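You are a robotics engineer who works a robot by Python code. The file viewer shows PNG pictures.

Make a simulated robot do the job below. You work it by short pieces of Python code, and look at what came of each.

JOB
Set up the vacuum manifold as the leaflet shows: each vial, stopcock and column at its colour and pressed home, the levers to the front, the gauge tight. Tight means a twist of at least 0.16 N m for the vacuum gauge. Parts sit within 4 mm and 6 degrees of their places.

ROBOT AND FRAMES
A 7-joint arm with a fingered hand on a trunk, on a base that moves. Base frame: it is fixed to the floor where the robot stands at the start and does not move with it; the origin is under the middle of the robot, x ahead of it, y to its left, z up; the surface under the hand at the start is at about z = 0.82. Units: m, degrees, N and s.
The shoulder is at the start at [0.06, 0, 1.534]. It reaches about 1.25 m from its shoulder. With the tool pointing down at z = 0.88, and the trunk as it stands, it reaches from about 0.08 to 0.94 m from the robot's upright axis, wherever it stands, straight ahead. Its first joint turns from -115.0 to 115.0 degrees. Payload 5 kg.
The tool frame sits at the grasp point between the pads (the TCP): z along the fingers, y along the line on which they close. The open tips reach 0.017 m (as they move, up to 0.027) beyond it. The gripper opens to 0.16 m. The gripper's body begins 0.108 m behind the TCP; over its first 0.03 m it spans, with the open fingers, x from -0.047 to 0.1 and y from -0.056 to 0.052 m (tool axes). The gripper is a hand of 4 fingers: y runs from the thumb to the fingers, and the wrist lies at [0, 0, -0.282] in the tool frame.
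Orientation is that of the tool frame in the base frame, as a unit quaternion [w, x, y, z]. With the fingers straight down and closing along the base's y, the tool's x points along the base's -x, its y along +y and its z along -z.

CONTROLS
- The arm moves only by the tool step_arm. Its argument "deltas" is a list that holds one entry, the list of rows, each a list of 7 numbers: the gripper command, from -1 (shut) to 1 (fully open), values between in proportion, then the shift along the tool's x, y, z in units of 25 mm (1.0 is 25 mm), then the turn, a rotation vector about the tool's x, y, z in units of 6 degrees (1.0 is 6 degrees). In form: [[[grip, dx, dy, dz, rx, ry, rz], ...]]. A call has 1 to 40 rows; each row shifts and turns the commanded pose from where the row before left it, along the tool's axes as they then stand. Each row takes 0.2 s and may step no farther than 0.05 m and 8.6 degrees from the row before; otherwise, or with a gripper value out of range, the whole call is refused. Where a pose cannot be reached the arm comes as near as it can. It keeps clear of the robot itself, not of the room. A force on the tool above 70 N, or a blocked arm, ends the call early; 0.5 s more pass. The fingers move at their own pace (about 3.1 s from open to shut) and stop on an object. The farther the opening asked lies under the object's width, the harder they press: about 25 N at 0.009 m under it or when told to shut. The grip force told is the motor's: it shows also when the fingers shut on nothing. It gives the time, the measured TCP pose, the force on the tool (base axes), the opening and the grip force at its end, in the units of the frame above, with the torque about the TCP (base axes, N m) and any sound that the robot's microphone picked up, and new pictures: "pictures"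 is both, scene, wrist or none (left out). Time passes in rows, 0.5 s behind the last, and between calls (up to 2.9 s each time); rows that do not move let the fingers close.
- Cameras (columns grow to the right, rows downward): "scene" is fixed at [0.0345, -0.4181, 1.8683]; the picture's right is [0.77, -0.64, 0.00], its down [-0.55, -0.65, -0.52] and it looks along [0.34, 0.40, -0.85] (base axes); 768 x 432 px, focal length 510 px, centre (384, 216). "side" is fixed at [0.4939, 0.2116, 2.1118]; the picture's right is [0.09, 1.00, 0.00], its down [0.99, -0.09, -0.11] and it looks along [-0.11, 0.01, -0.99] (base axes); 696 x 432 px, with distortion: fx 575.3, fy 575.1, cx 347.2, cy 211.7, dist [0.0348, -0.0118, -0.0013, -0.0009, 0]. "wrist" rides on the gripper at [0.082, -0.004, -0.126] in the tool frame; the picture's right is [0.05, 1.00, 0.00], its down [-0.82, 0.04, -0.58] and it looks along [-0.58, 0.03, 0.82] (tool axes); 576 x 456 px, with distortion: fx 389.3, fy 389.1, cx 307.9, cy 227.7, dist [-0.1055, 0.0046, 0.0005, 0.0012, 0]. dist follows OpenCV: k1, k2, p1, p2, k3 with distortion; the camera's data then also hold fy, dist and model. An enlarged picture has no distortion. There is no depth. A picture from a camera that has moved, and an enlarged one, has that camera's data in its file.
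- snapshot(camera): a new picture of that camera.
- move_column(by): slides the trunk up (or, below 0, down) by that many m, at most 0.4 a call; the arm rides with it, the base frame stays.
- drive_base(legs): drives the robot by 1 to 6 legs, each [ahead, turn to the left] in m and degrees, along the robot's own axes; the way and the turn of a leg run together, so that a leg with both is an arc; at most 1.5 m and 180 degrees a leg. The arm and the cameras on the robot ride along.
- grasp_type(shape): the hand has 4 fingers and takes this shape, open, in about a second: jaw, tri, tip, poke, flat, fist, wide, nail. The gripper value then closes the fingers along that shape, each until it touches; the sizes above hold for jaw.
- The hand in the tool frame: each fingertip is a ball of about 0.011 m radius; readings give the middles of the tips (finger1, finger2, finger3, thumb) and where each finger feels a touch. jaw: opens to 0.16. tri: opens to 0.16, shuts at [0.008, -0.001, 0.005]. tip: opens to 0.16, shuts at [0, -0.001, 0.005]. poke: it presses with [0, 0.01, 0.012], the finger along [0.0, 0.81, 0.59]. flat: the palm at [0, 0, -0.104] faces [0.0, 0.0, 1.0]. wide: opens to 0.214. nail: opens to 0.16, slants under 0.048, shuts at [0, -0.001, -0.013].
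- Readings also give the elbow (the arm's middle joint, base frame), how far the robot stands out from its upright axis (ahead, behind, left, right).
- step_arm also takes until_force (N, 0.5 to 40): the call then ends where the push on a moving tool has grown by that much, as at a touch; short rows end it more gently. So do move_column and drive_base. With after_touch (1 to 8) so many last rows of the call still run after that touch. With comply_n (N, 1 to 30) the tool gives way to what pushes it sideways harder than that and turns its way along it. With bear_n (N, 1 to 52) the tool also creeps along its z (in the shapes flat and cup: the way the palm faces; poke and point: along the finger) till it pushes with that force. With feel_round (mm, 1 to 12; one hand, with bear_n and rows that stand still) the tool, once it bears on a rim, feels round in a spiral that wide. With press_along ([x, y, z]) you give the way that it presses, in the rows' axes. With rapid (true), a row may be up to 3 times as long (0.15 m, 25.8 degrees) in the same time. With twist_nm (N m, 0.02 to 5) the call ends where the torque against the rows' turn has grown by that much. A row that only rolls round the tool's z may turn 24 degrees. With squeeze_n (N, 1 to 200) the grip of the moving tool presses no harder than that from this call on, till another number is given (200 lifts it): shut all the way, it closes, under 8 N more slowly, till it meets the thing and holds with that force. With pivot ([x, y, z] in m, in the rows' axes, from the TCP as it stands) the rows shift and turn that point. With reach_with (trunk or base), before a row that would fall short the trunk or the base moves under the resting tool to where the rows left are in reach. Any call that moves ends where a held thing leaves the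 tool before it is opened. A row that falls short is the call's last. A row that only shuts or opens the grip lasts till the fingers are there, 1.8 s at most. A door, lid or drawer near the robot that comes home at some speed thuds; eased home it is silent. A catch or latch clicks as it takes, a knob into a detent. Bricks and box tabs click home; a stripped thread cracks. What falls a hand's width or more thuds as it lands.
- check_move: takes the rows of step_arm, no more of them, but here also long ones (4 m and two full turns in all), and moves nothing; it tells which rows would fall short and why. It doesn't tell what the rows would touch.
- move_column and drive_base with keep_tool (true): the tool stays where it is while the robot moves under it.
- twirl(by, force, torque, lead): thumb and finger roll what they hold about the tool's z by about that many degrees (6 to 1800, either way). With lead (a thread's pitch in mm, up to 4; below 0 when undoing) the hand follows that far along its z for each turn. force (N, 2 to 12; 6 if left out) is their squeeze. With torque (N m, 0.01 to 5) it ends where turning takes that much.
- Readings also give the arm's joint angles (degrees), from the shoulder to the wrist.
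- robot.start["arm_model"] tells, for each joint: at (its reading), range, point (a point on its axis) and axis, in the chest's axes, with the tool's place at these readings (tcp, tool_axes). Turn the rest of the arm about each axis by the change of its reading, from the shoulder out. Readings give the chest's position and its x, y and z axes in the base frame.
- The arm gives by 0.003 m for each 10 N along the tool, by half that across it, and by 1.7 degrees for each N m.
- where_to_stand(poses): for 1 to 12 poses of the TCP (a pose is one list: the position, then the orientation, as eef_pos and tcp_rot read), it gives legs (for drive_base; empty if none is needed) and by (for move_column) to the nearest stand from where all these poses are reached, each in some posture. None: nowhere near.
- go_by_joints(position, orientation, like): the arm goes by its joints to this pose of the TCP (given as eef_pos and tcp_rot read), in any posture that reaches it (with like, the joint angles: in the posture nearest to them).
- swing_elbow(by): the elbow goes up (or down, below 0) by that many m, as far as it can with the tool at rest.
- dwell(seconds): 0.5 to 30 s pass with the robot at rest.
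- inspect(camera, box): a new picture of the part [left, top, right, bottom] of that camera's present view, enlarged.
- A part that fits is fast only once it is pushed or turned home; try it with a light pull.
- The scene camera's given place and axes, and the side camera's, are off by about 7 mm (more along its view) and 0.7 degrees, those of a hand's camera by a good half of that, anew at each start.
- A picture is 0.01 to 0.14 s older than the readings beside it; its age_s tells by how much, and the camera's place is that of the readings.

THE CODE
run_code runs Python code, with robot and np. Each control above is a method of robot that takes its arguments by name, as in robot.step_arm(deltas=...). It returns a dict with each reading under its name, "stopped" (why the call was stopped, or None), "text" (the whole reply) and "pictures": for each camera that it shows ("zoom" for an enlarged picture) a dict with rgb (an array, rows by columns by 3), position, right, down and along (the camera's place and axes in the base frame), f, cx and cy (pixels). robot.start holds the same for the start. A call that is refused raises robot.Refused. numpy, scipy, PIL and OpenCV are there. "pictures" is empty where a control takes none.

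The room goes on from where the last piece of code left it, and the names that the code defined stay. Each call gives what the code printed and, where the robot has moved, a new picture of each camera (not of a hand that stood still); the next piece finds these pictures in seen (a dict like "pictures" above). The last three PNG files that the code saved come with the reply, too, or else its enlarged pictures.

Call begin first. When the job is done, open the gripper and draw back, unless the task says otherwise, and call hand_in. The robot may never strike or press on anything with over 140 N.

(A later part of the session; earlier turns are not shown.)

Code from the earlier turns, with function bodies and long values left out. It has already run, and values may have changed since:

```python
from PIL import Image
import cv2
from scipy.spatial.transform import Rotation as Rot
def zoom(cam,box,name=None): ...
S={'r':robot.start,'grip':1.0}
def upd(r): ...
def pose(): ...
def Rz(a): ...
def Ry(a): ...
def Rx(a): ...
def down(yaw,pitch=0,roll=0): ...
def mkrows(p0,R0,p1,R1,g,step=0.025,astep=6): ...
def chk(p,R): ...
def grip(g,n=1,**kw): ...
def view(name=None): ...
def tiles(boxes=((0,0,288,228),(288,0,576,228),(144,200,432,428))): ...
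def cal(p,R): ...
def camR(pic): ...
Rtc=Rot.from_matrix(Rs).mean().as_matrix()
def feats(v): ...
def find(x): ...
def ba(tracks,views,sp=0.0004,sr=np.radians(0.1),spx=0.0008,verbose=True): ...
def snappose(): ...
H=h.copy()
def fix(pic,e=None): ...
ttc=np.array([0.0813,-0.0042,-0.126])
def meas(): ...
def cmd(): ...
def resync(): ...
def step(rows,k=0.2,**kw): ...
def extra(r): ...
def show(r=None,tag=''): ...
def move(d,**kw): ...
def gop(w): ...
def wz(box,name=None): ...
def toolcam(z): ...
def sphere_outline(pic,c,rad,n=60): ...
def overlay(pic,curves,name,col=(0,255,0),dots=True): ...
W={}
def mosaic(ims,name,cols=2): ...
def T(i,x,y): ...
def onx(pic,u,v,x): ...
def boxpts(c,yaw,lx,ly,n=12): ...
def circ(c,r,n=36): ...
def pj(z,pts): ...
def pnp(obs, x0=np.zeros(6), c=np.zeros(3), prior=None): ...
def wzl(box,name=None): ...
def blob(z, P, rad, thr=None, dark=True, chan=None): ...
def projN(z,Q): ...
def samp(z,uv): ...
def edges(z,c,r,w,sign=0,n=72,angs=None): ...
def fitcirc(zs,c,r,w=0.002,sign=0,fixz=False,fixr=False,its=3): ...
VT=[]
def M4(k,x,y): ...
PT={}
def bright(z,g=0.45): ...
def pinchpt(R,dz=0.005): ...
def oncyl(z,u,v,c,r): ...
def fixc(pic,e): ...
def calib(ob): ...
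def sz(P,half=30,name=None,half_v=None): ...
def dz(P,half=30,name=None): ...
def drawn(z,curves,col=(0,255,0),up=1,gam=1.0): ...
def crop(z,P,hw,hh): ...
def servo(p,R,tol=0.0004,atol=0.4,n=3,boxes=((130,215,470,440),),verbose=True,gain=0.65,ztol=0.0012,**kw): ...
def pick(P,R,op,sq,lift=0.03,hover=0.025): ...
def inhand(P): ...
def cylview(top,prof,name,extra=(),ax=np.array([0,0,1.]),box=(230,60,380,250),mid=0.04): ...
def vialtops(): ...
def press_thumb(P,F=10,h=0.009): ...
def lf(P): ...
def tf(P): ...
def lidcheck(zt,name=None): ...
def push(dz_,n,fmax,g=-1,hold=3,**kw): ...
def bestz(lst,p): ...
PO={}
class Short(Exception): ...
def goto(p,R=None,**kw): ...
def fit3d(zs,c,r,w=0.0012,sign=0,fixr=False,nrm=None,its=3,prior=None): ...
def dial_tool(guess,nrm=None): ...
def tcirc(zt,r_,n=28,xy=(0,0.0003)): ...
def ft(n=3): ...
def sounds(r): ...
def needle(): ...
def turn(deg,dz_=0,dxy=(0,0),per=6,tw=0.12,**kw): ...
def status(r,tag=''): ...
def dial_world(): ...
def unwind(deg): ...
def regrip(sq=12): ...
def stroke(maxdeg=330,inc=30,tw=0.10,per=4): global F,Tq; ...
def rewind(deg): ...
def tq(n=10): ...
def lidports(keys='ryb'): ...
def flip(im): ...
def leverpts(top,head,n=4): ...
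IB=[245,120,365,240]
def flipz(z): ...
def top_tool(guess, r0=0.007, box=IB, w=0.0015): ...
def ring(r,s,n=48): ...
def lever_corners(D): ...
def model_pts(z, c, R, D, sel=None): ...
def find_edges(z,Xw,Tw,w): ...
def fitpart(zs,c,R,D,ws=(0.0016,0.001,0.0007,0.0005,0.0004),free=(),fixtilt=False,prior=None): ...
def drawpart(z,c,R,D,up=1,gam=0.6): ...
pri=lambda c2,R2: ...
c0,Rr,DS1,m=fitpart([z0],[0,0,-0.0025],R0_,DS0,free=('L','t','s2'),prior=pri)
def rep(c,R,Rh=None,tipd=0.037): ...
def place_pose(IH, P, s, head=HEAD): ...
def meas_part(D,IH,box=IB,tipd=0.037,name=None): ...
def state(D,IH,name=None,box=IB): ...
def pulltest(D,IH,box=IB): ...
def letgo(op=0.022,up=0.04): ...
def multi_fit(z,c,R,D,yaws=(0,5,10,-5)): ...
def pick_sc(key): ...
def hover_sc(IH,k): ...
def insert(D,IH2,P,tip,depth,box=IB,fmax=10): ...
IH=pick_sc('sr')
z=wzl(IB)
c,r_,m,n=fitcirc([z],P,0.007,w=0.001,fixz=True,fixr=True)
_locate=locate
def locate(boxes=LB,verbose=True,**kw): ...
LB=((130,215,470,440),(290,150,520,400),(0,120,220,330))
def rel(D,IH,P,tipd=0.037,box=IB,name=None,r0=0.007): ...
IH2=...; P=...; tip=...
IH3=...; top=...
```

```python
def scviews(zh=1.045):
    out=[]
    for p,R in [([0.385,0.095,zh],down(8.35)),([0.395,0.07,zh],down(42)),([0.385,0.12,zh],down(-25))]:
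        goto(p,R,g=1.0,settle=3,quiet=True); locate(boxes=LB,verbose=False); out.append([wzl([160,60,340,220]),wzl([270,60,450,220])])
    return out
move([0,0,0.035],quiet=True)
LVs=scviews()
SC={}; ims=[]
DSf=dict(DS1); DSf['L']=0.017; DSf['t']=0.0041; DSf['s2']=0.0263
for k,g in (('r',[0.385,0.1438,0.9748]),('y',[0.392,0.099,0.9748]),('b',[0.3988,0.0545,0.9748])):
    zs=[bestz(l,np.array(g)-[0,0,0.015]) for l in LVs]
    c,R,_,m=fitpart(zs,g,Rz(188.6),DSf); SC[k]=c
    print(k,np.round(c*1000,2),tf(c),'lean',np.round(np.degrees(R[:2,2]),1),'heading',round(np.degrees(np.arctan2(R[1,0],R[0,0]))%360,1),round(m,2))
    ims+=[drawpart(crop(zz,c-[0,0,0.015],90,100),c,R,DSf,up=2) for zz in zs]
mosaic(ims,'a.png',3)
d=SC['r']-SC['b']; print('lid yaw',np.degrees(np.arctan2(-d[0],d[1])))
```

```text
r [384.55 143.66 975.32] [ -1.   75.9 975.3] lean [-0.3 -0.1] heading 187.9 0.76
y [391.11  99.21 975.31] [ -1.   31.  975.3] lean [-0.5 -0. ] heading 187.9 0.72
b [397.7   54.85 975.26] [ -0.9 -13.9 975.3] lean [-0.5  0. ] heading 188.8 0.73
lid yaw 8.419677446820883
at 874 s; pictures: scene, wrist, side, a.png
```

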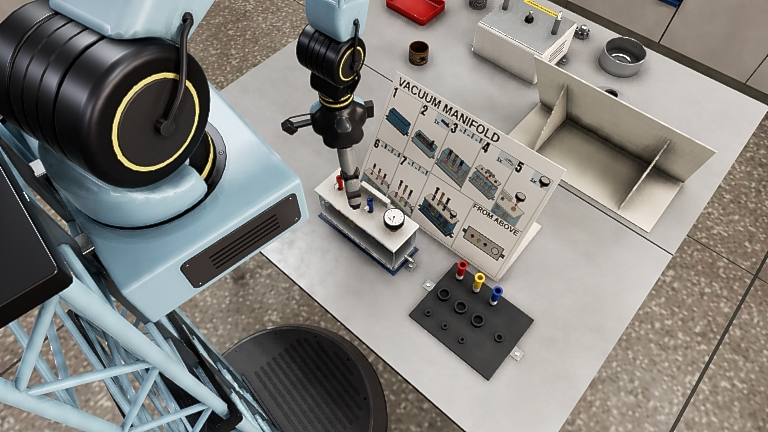

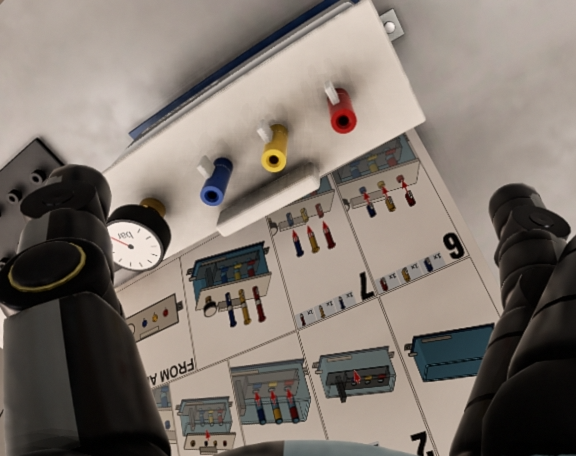

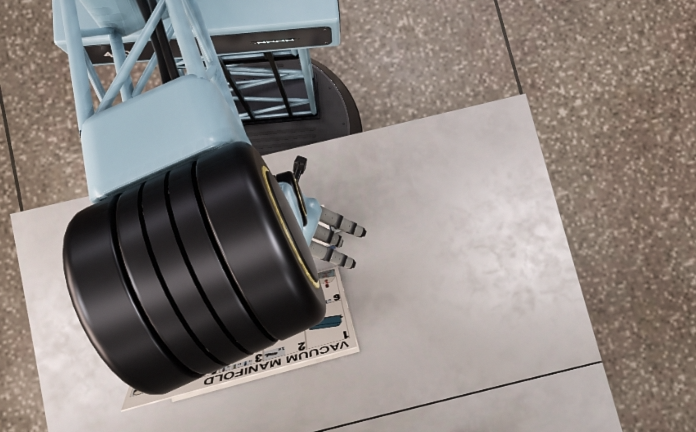

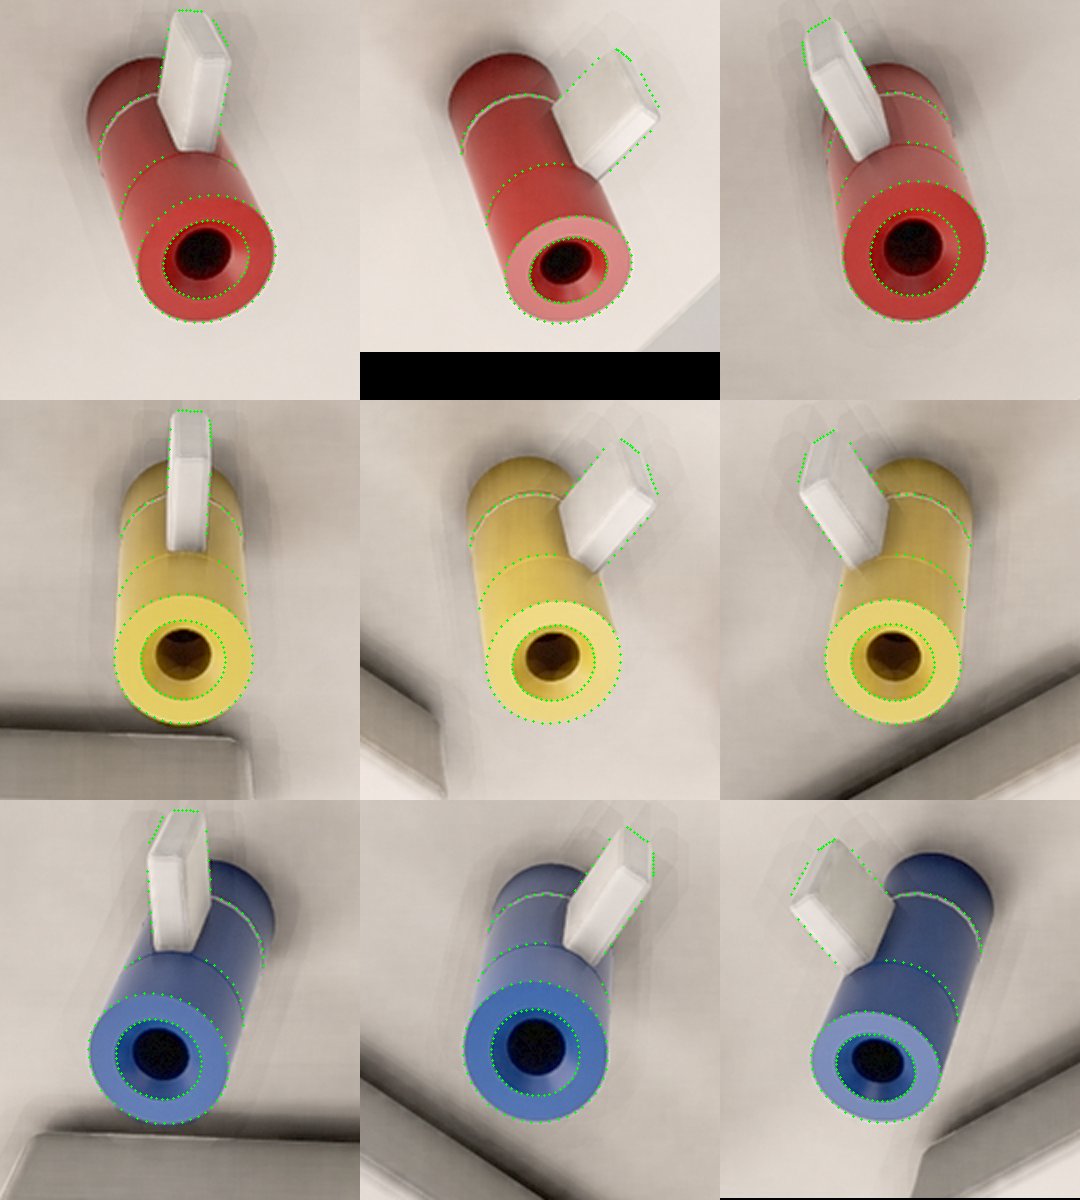

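```python
z=W['side2']
print([ (u,round(0.8962-oncyl(z,575-(u[0]-576),453-u[1],PT['cb'],0.008)[2],4)) for u in ((928,322),(922,371),(935,192))])
Rk_=down(53,0,-3); CB=[235,105,375,255]
def hover_col(key):
    top0=PT[key].copy(); tgt=top0-[0,0,0.014]-pinchpt(Rk_)
    goto([S['cp'][0],S['cp'][1],max(S['cp'][2],1.075)],quiet=True)
    goto([0.42,-0.12,1.075],Rk_,g=gop(0.034),quiet=True)
    goto([tgt[0]-0.01,tgt[1],1.03],Rk_,quiet=True)
    goto(tgt+[0,0,0.06],Rk_,quiet=True)
    goto(tgt+[0,0,0.032],Rk_,g=gop(0.031),step_=0.01,settle=3,quiet=True)
    servo(tgt+[0,0,0.032],Rk_,boxes=LB,n=2)
    return top0,tgt
top0,tgt=hover_col('cb')
zh=wzl([235,85,375,235])
DC={'rings':[[0.0105,0,True],[0.0063,0,True],[0.0105,0.002,False],[0.008,0.043,False],[0.008,0.056,False]]}
zs=[bestz(v[:4],top0-[0,0,0.03]) for v in (VT[1],VT[2],VT[3])]+[zh]
mosaic([drawpart(zz,top0,np.eye(3),DC) for zz in zs],'a.png')
```

```text
[((928, 322), np.float64(0.0415)), ((922, 371), np.float64(0.0564)), ((935, 192), np.float64(0.0034))]
  servo [-1.16 -0.42 -0.46] [ 0.12  0.08 -0.18]
  servo [ 0.25 -0.17 -0.27] [ 0.13  0.04 -0.16]
at 884 s; pictures: scene, wrist, side, a.png
```

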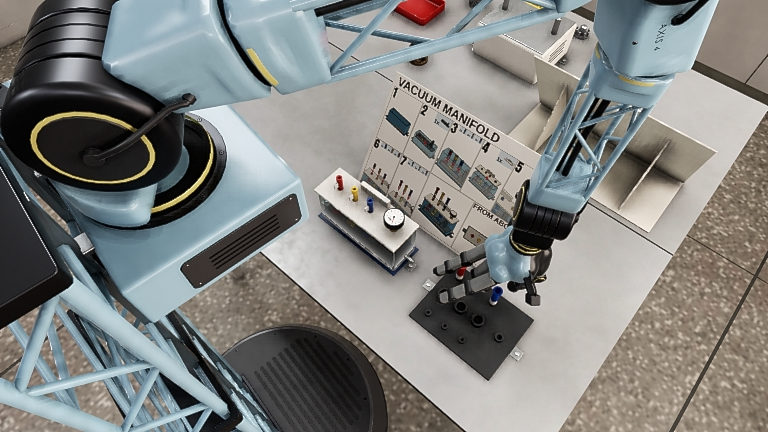

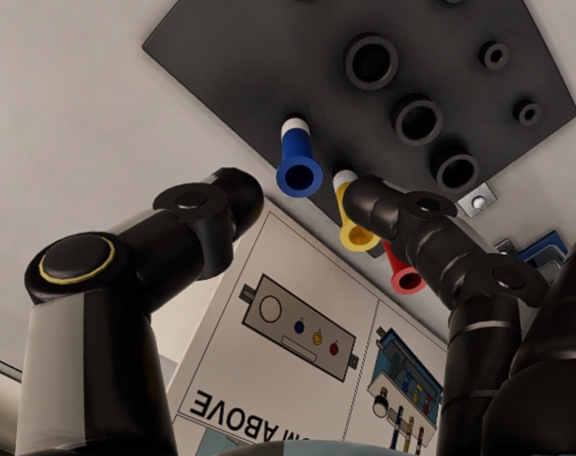

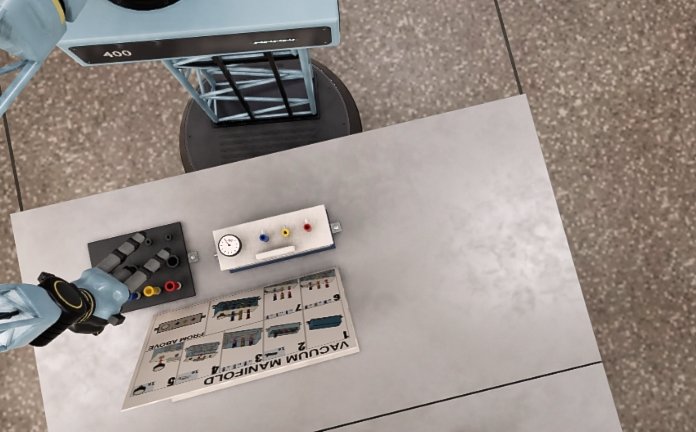

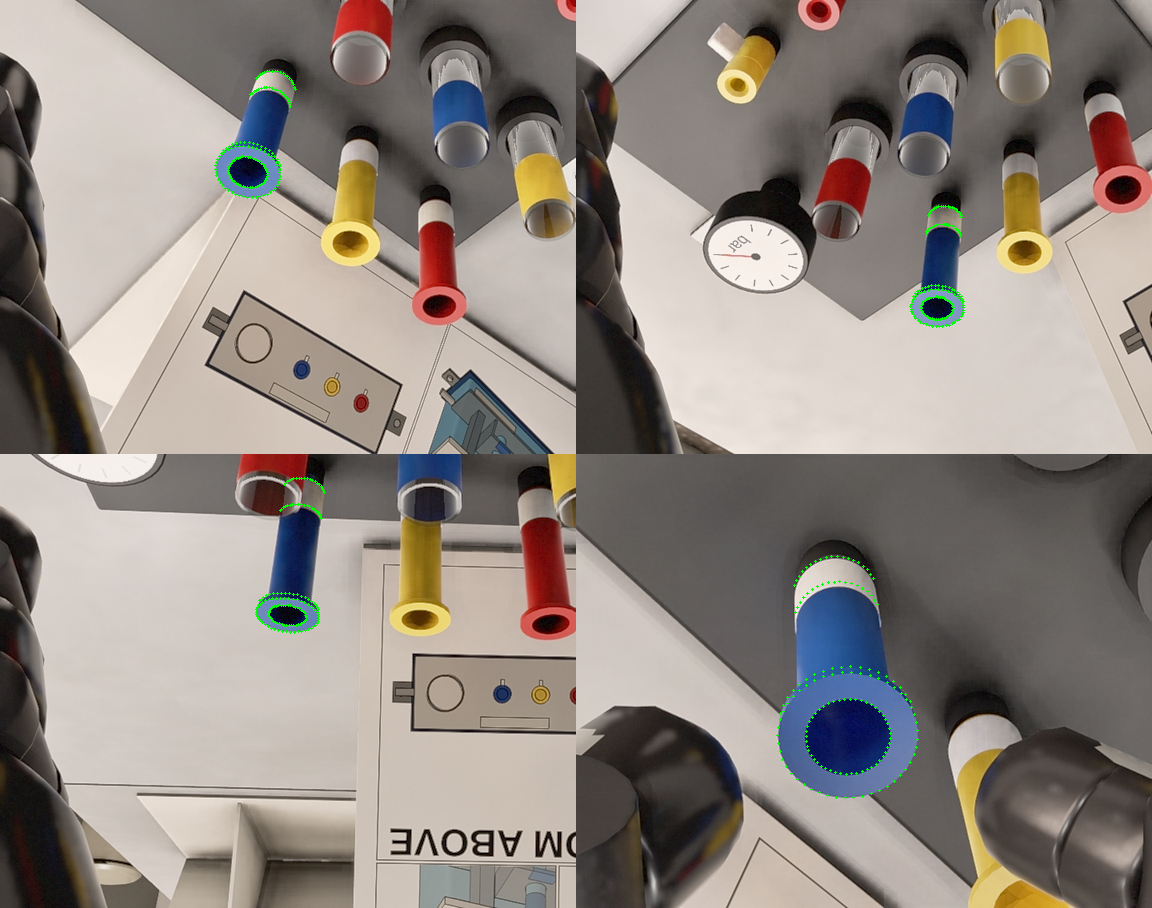

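```python
print(top0,tgt,S['cp'])
z=wz(CB)
from PIL import Image
Image.fromarray(z['rgb']).save('a.png')
```

```text
[ 0.4888 -0.2463  0.8962] [ 0.489  -0.2464  0.8872] [ 0.4887 -0.2463  0.9195]
at 884 s; pictures: a.png
```

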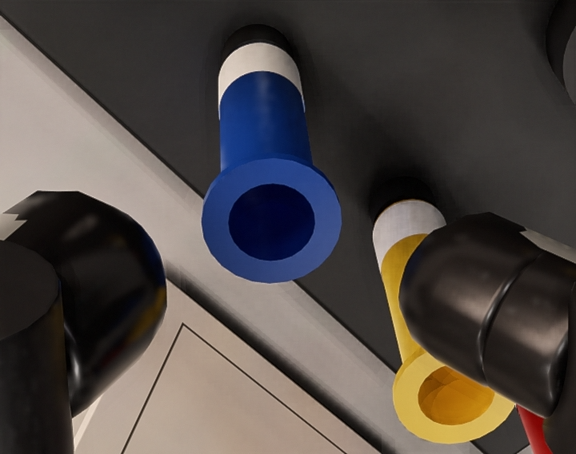

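```python
locate(boxes=LB)
z=toolcam(wz(CB))
Rt=S['vR'].T
c0=Rt@(top0-S['vp'])
print(c0)
DC['rings'][3][1]=0.0415
c,R,D2,m=fitpart([z],c0,Rt,DC,free=((3,1),(4,1),(2,1)),fixtilt=True)
print(c,D2,m, S['vp']+S['vR']@c)
Image.fromarray(drawpart(z,c,R,D2,up=2)).save('a.png')
c,R,D3,m=fitpart([z],c0,Rt,DC,fixtilt=True)
print(c,D3,m, S['vp']+S['vR']@c)
```

```text
locate n 86 inl 63 med 0.56 drot [ 0.06  0.04 -0.07] tcp [ 0.4887 -0.2463  0.9195] vs cmd [-0. -0.  0.]
[-0.0001 -0.0012  0.0232]
[-0.0004 -0.0012  0.0237] {'rings': [[0.0105, 0, True], [0.0063, 0, True], [0.0105, np.float64(-9.662206484949792e-05), False], [0.008, np.float64(0.04078861702317532), False], [0.008, np.float64(0.05534006088607529), False]]} 0.7139475349022907 [ 0.4889 -0.246   0.8957]
[-0.0008 -0.0012  0.0245] {'rings': [[0.0105, 0, True], [0.0063, 0, True], [0.0105, 0.002, False], [0.008, 0.0415, False], [0.008, 0.056, False]]} 0.8800535348705997 [ 0.4892 -0.2456  0.8949]
at 884 s; pictures: a.png
```

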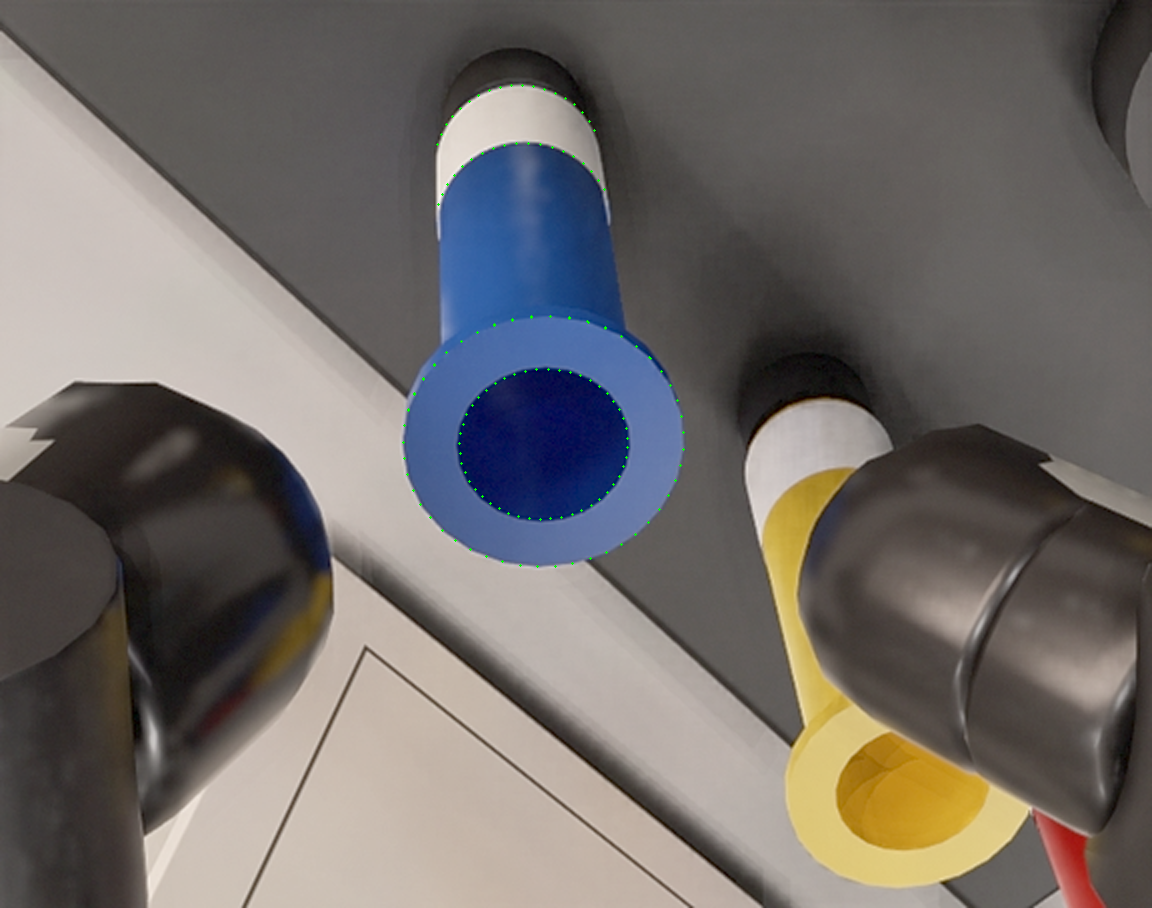

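```python
DC={'rings':[[0.0105,0,True],[0.0063,0,True],[0.0081,0.041,False],[0.0081,0.0555,False]]}
r=goto(tgt,Rk_,g=gop(0.029),step_=0.004,until_force=2.5,settle=3)
locate(boxes=LB)
z=toolcam(wz(CB)); Rt=S['vR'].T
c,R,_,m=fitpart([z],Rt@(top0-S['vp']),Rt,DC,fixtilt=True)
print(c,m,S['vp']+S['vR']@c)
Image.fromarray(drawpart(z,c,R,DC,up=2)).save('a.png')
```

```text
t 886.3 p [0.488, -0.2469, 0.8868] ypr [52.8  0.1  3. ] err [-1.  -0.5 -0.4] F [0.23, -0.23, 0.07] T [-0.02, 0.01, 0.0] op 0.0286 ff 0.1 stop None 
locate n 34 inl 20 med 0.87 drot [ 0.01 -0.04 -0.01] tcp [ 0.4887 -0.2466  0.887 ] vs cmd [-0.1 -0.1 -0.1]
[-0.0006  0.0006 -0.0086] 0.7562154135780019 [ 0.4889 -0.2461  0.8956]
at 886 s; pictures: scene, wrist, side, a.png
```

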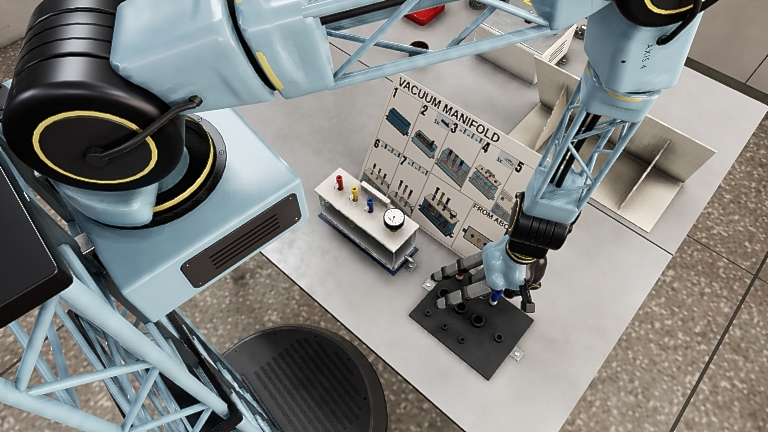

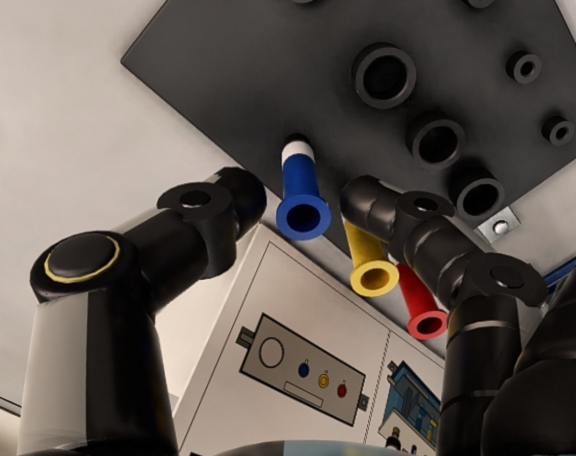

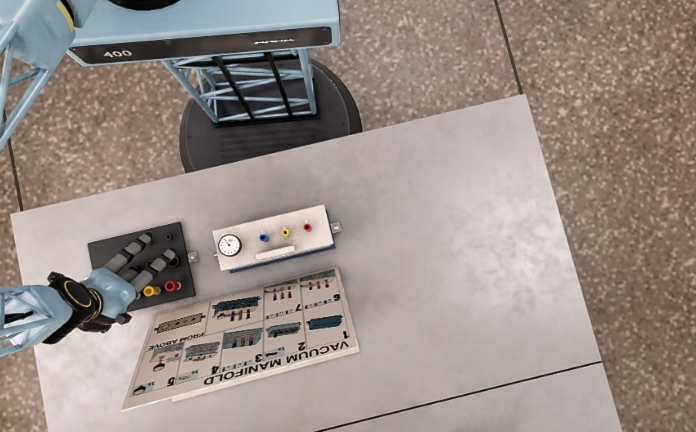

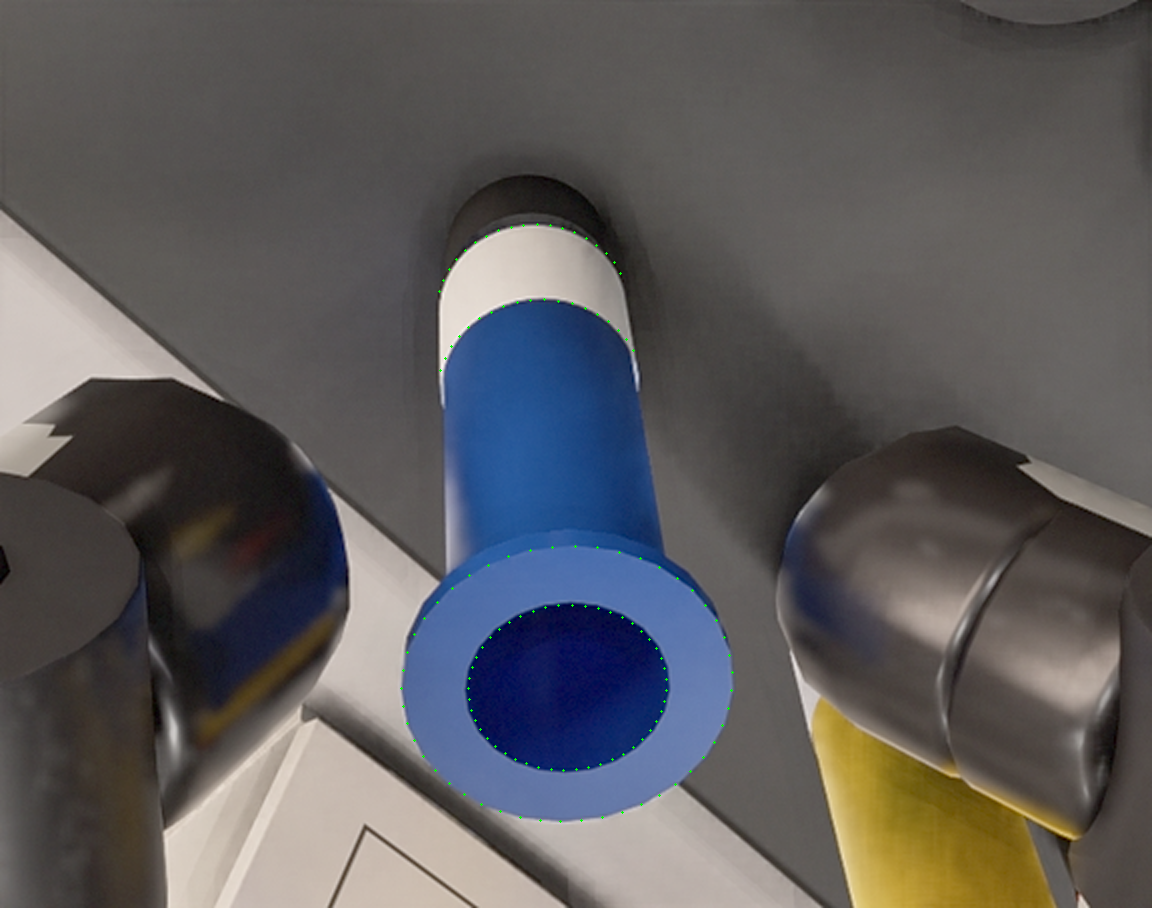

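```python
move(S['cR']@np.array([-0.0005,0.0003,0]),settle=2,quiet=True)
r=grip(-1,8,squeeze_n=15); show(r); print(r['text'])
IH,m=meas_part(DC,(c,R),box=CB,name='a.png'); rep(*IH,tipd=0.068); print(m)
```

```text
t 890.1 p [0.488, -0.2469, 0.8868] ypr [52.8  0.1  3. ] err [-0.7 -0.8 -0.3] F [0.14, -0.07, 0.14] T [-0.01, 0.01, 0.03] op 0.0118 ff 15.3 stop None touch: [-, [0.0, 0.008, 0.005], -, [-0.0009, -0.006, 0.0039]]
time_s: 890.1
eef_pos: [0.488, -0.2469, 0.8868]
tcp_rot: [-0.012, -0.444, 0.895, 0.023]
force: [0.8, 0.7, 0.5]
mean force: [0.14, -0.07, 0.14]
wrist_torque: [-0.01, 0.01, 0.03]
opening: 0.0118
finger_force: 15.3
shape: tip
fingertips: [[0.0301, 0.096, 0.0041], [-0.0002, 0.0172, 0.0061], [-0.0305, 0.0967, 0.0028], [0.0006, -0.0146, 0.0044]]
touch: [-, [0.0, 0.008, 0.005], -, [-0.0009, -0.006, 0.0039]]
joint angles: [29.8, 74.0, -0.3, 109.3, -64.4, -0.7, -108.1]
elbow: [0.4865, -0.2454, 1.6275]
joints allow a turn about the tool's z of: [360.0, -160.0]
trunk travel left (down, up): [-0.889, 0.101]
robot x, y, heading: [-0.0012, 0.0001, 0.1]
stands out: [0.59, 0.31, 0.35, 0.35]
chest position: [0.0005, -0.0009, 1.5338]
chest axes: [[1.0, 0.0, -0.0001], [0.0, 1.0, 0.0001], [0.0001, -0.0001, 1.0]]
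top(tool) [-2.45  1.05 -5.58] tip(tool) [-2.76 -2.06 62.35] lean deg(base) [ 0.14 -0.41] heading 0.3
0.963691696447565
at 890 s; pictures: scene, wrist, side, a.png
```

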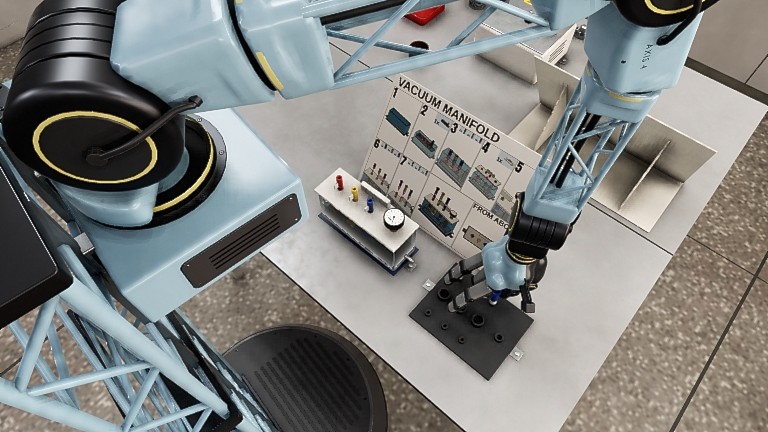

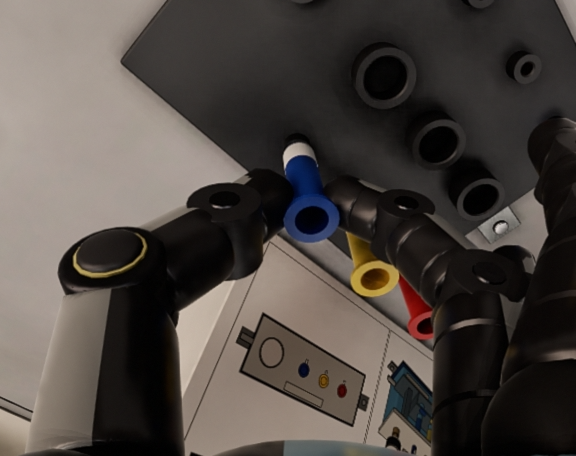

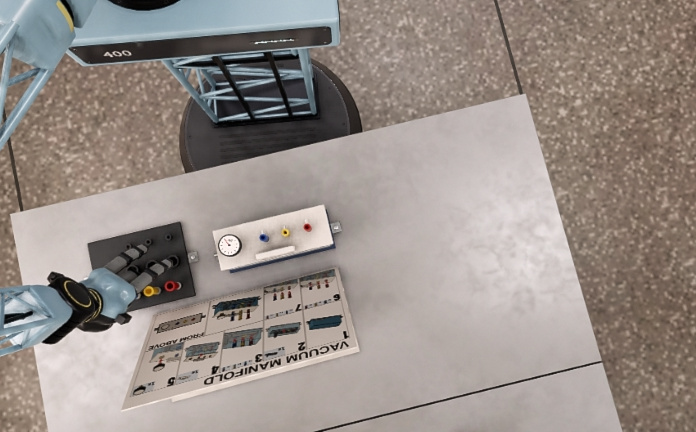

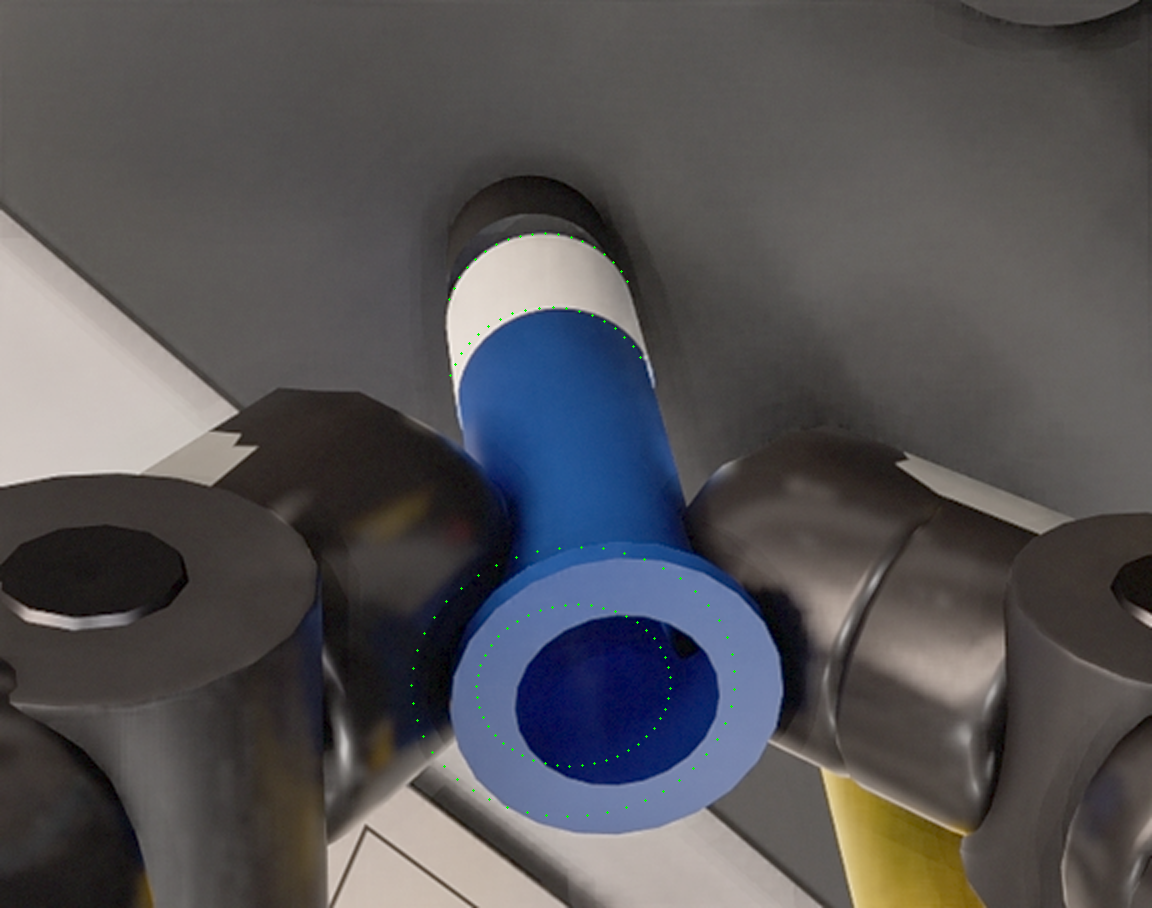

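```python
def meas_col(IH,name=None,wide=True):
    z=toolcam(wz(CB)); W['top']=z
    best=None
    starts=[(0,0)]+([(0,0.002),(0,-0.002),(0.002,0),(-0.002,0)] if wide else [])
    for dx,dy in starts:
        c,R,_,m=fitpart([z],IH[0]+[dx,dy,0],IH[1],DC,ws=(0.002,0.0014,0.001,0.0007,0.0005,0.0004))
        if best is None or m<best[2]: best=(c,R,m)
    c,R,m=best
    if name: Image.fromarray(drawpart(z,c,R,DC,up=2)).save(name)
    return (c,R),m
IH,m=meas_col((c,R)); rep(*IH,tipd=0.068); print(m)
r=move([0,0,0.016],step_=0.002,until_force=4,settle=2)
r=move([0,0,0.04],step_=0.008,settle=3)
IH,m=meas_col(IH,'a.png'); rep(*IH,tipd=0.068); print(m)
locate(boxes=LB)
top=S['vp']+S['vR']@IH[0]
zs=sz(top-[0,0,0.04],0.05,'b.png')
```

```text
top(tool) [ -0.38   3.73 -10.13] tip(tool) [-0.81 -2.8  57.56] lean deg(base) [-2.21  1.25] heading 0.3
0.7130801302232197
 t 892.3 p [0.4897, -0.2442, 0.9018] ypr [52.8  0.1  3. ] err [ 1.   1.9 -1.3] F [0.04, -0.11, 0.02] T [0.01, -0.01, -0.01] op 0.0118 ff 15.1 stop None touch: [-, [0.0004, 0.0081, 0.0047], -, [-0.0017, -0.0056, 0.0043]]
 t 894.0 p [0.4895, -0.2468, 0.9417] ypr [52.8  0.1  3. ] err [ 0.6 -1.  -1.1] F [-0.01, 0.11, 0.0] T [-0.01, -0.01, 0.0] op 0.0118 ff 14.9 stop None touch: [-, [0.0004, 0.0083, 0.0053], -, [-0.0013, -0.005, 0.0039]]
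top(tool) [ -0.43   3.74 -10.05] tip(tool) [-0.88 -2.82 57.63] lean deg(base) [-2.24  1.26] heading 0.3
0.6821414020823382
locate n 117 inl 85 med 0.6 drot [ 0.03 -0.08  0.04] tcp [ 0.4895 -0.2459  0.9429] vs cmd [0.5 0.  0.3]
Traceback (most recent call last):
  File "code99", line 17, in <module>
    zs=sz(top-[0,0,0.04],0.05,'b.png')
  File "code41", line 20, in sz
    z=fixc(zoom('scene',[u[0]-half,u[1]-hv,u[0]+half,u[1]+hv]),ES)
           ~~~~^^^^^^^^^^^^^^^^^^^^^^^^^^^^^^^^^^^^^^^^^^^^^^^
  File "code4", line 31, in zoom
    r=robot.inspect(camera=cam,box=[int(round(b)) for b in box]); p=r['pictures']['zoom']
Refused: the box must be [left, top, right, bottom]
at 894 s; pictures: scene, wrist, side, a.png
```

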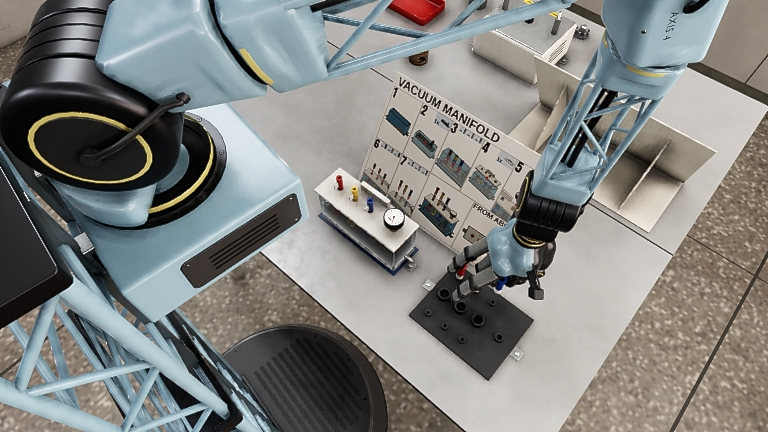

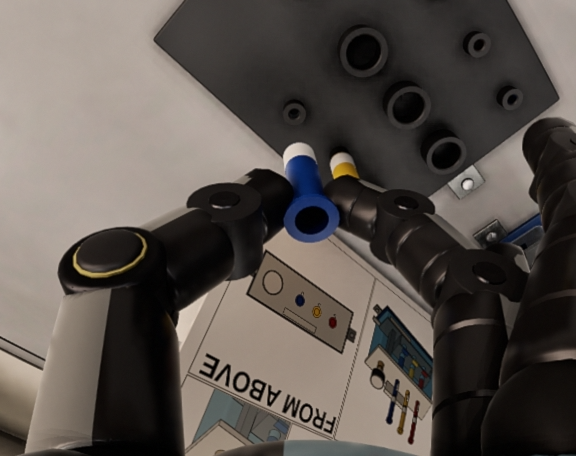

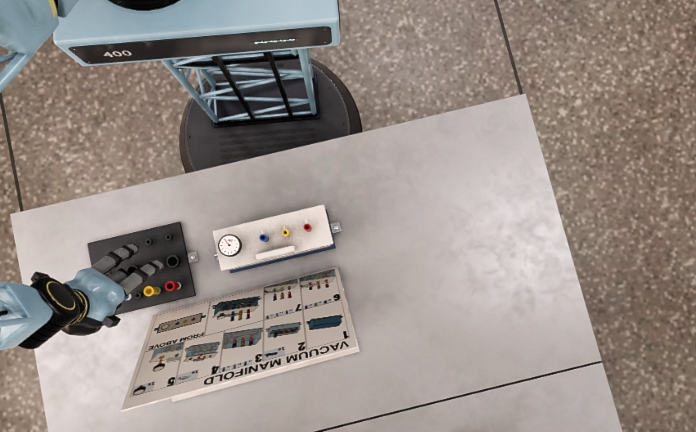

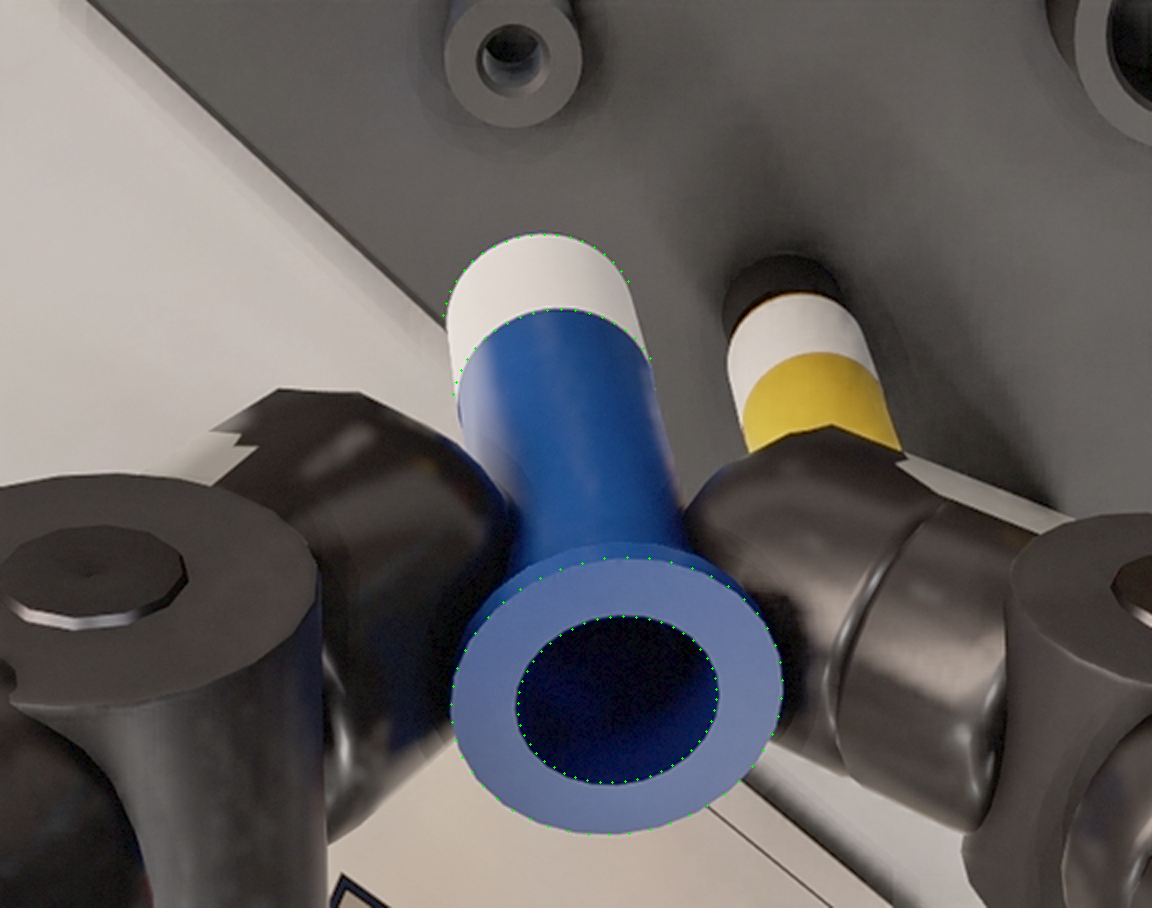

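```python
TIPD=0.068
def col_pose(IH,P,s,R0=None):
    R0=Rk_ if R0 is None else R0
    a=R0@IH[1][:,2]; v=np.cross(a,[0,0,1.]); Rh=Rot.from_rotvec(v/np.linalg.norm(v)*np.arcsin(np.linalg.norm(v))).as_matrix()@R0
    return np.array(P)-Rh@(IH[0]-IH[1][:,2]*s),Rh
print(SC)
P=np.array(SC['b']); 
if P[2]>2: P=P/1000
p,Rh=col_pose(IH,P+[0,0,0.015],TIPD); print(p)
goto([0.475,-0.24,1.03],quiet=True)
goto([0.42,-0.15,1.10],Rh,quiet=True)
goto([p[0],p[1],1.10],Rh,quiet=True)
goto(p,Rh,step_=0.008,settle=3)
servo(p,Rh,boxes=LB,n=2)
IH,m=meas_col(IH,wide=False); rep(*IH,tipd=TIPD)
IH,sock,tip=rel(DC,IH,P,tipd=TIPD,box=CB,name='a.png')
zs=sz(P+[0,0,0.02],32,'b.png')
```

```text
{'r': array([0.3846, 0.1437, 0.9753]), 'y': array([0.3911, 0.0992, 0.9753]), 'b': array([0.3977, 0.0548, 0.9753])}
[0.3996 0.0528 1.0479]
 t 901.2 p [0.3992, 0.0506, 1.0484] ypr [52.8  0.4  5.7] err [-0.4 -2.2  0.5] F [0.27, -0.53, -0.21] T [0.0, -0.01, 0.0] op 0.0119 ff 15.3 stop None touch: [-, [0.0002, 0.0084, 0.0046], -, [-0.0014, -0.0063, 0.0044]]
  servo [-0.18  0.87 -0.55] [-0.05  0.01  0.22]
  servo [-0.06  0.86 -0.66] [-0.03 -0.02  0.18]
  servo [-1.   -0.16 -0.46] [-0.03 -0.03  0.16]
top(tool) [ -0.53   3.53 -10.12] tip(tool) [-0.85 -2.45 57.61] lean deg(base) [ 0.48 -0.24] heading 0.2
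locate n 46 inl 38 med 0.56 drot [ 0.02 -0.   -0.05] tcp [0.4006 0.0529 1.0483] vs cmd [-0. -0. -0.]
socket [397.58  54.59 975.26] 0.049 55 tip-socket [ 0.75  0.61 15.51] lean [ 0.5 -0.2] heading 0.2 0.74
at 903 s; pictures: scene, wrist, side, a.png, b.png
```

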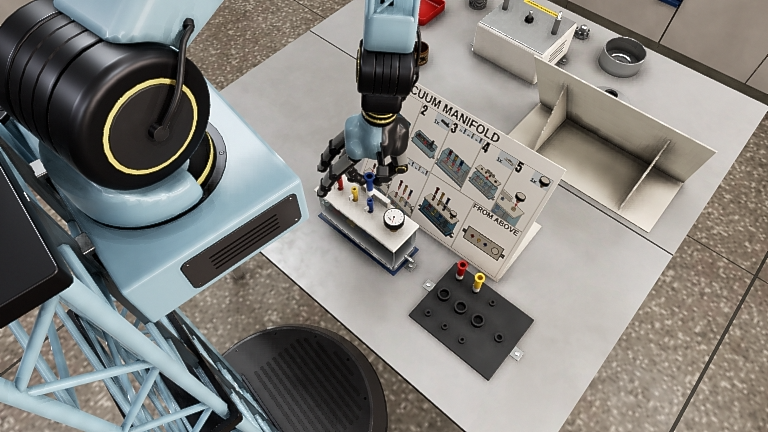

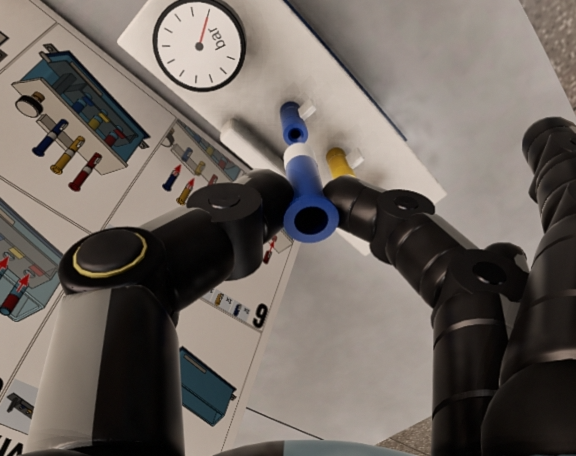

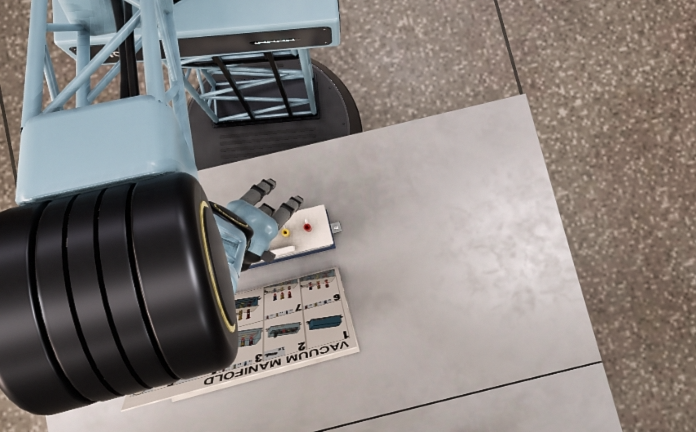

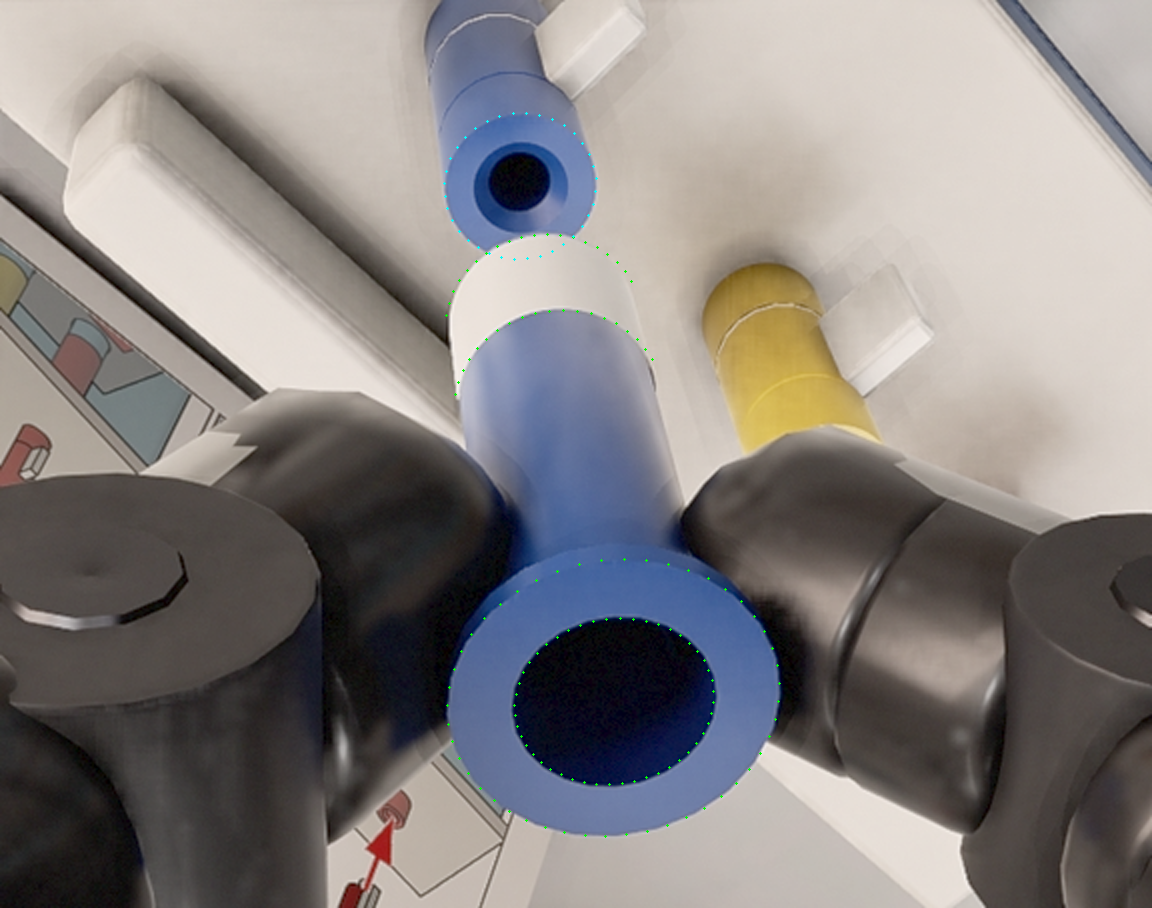

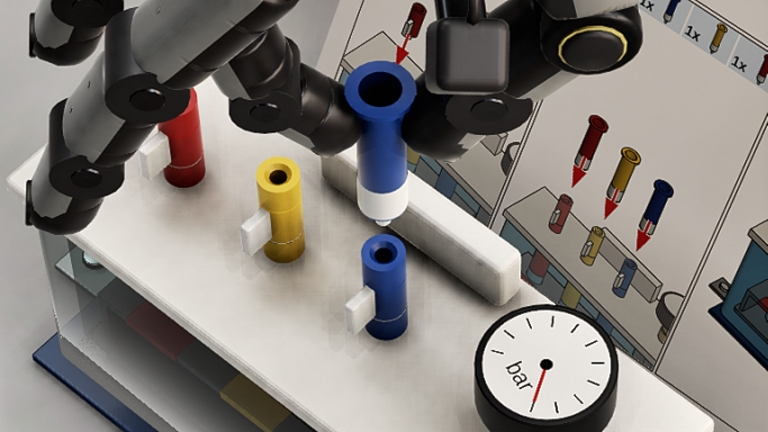

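```python
d=sock-tip
move([0.7*d[0],0.7*d[1],d[2]+0.004],step_=0.002,until_force=2.5,settle=3)
IH,sock,tip=rel(DC,IH,P,tipd=TIPD,box=CB,name='a.png')
zs=sz(P+[0,0,0.02],24)
im=zs['rgb'].copy()
for q in projN(zs,np.array([tip,P,tip+[0,0,TIPD]])): cv2.circle(im,(int(q[0]+.5),int(q[1]+.5)),2,(255,0,0),-1)
Image.fromarray(im).save('b.png')
```

```text
t 904.6 p [0.3988, 0.0524, 1.0354] ypr [52.8  0.4  5.7] err [-1.3 -0.1 -1.4] F [-0.1, -0.16, -0.08] T [-0.01, -0.03, 0.02] op 0.0119 ff 15.4 stop None touch: [-, [0.0002, 0.0085, 0.005], -, [-0.0012, -0.0061, 0.0043]]
locate n 46 inl 40 med 0.47 drot [ 0.08 -0.09 -0.06] tcp [0.3993 0.0522 1.0371] vs cmd [-0.5 -0.3  0.5]
socket [397.63  54.64 975.26] 0.046 50 tip-socket [-0.52 -0.17  4.2 ] lean [ 0.5 -0.2] heading 0.2 0.78
at 905 s; pictures: scene, wrist, side, a.png, b.png
```

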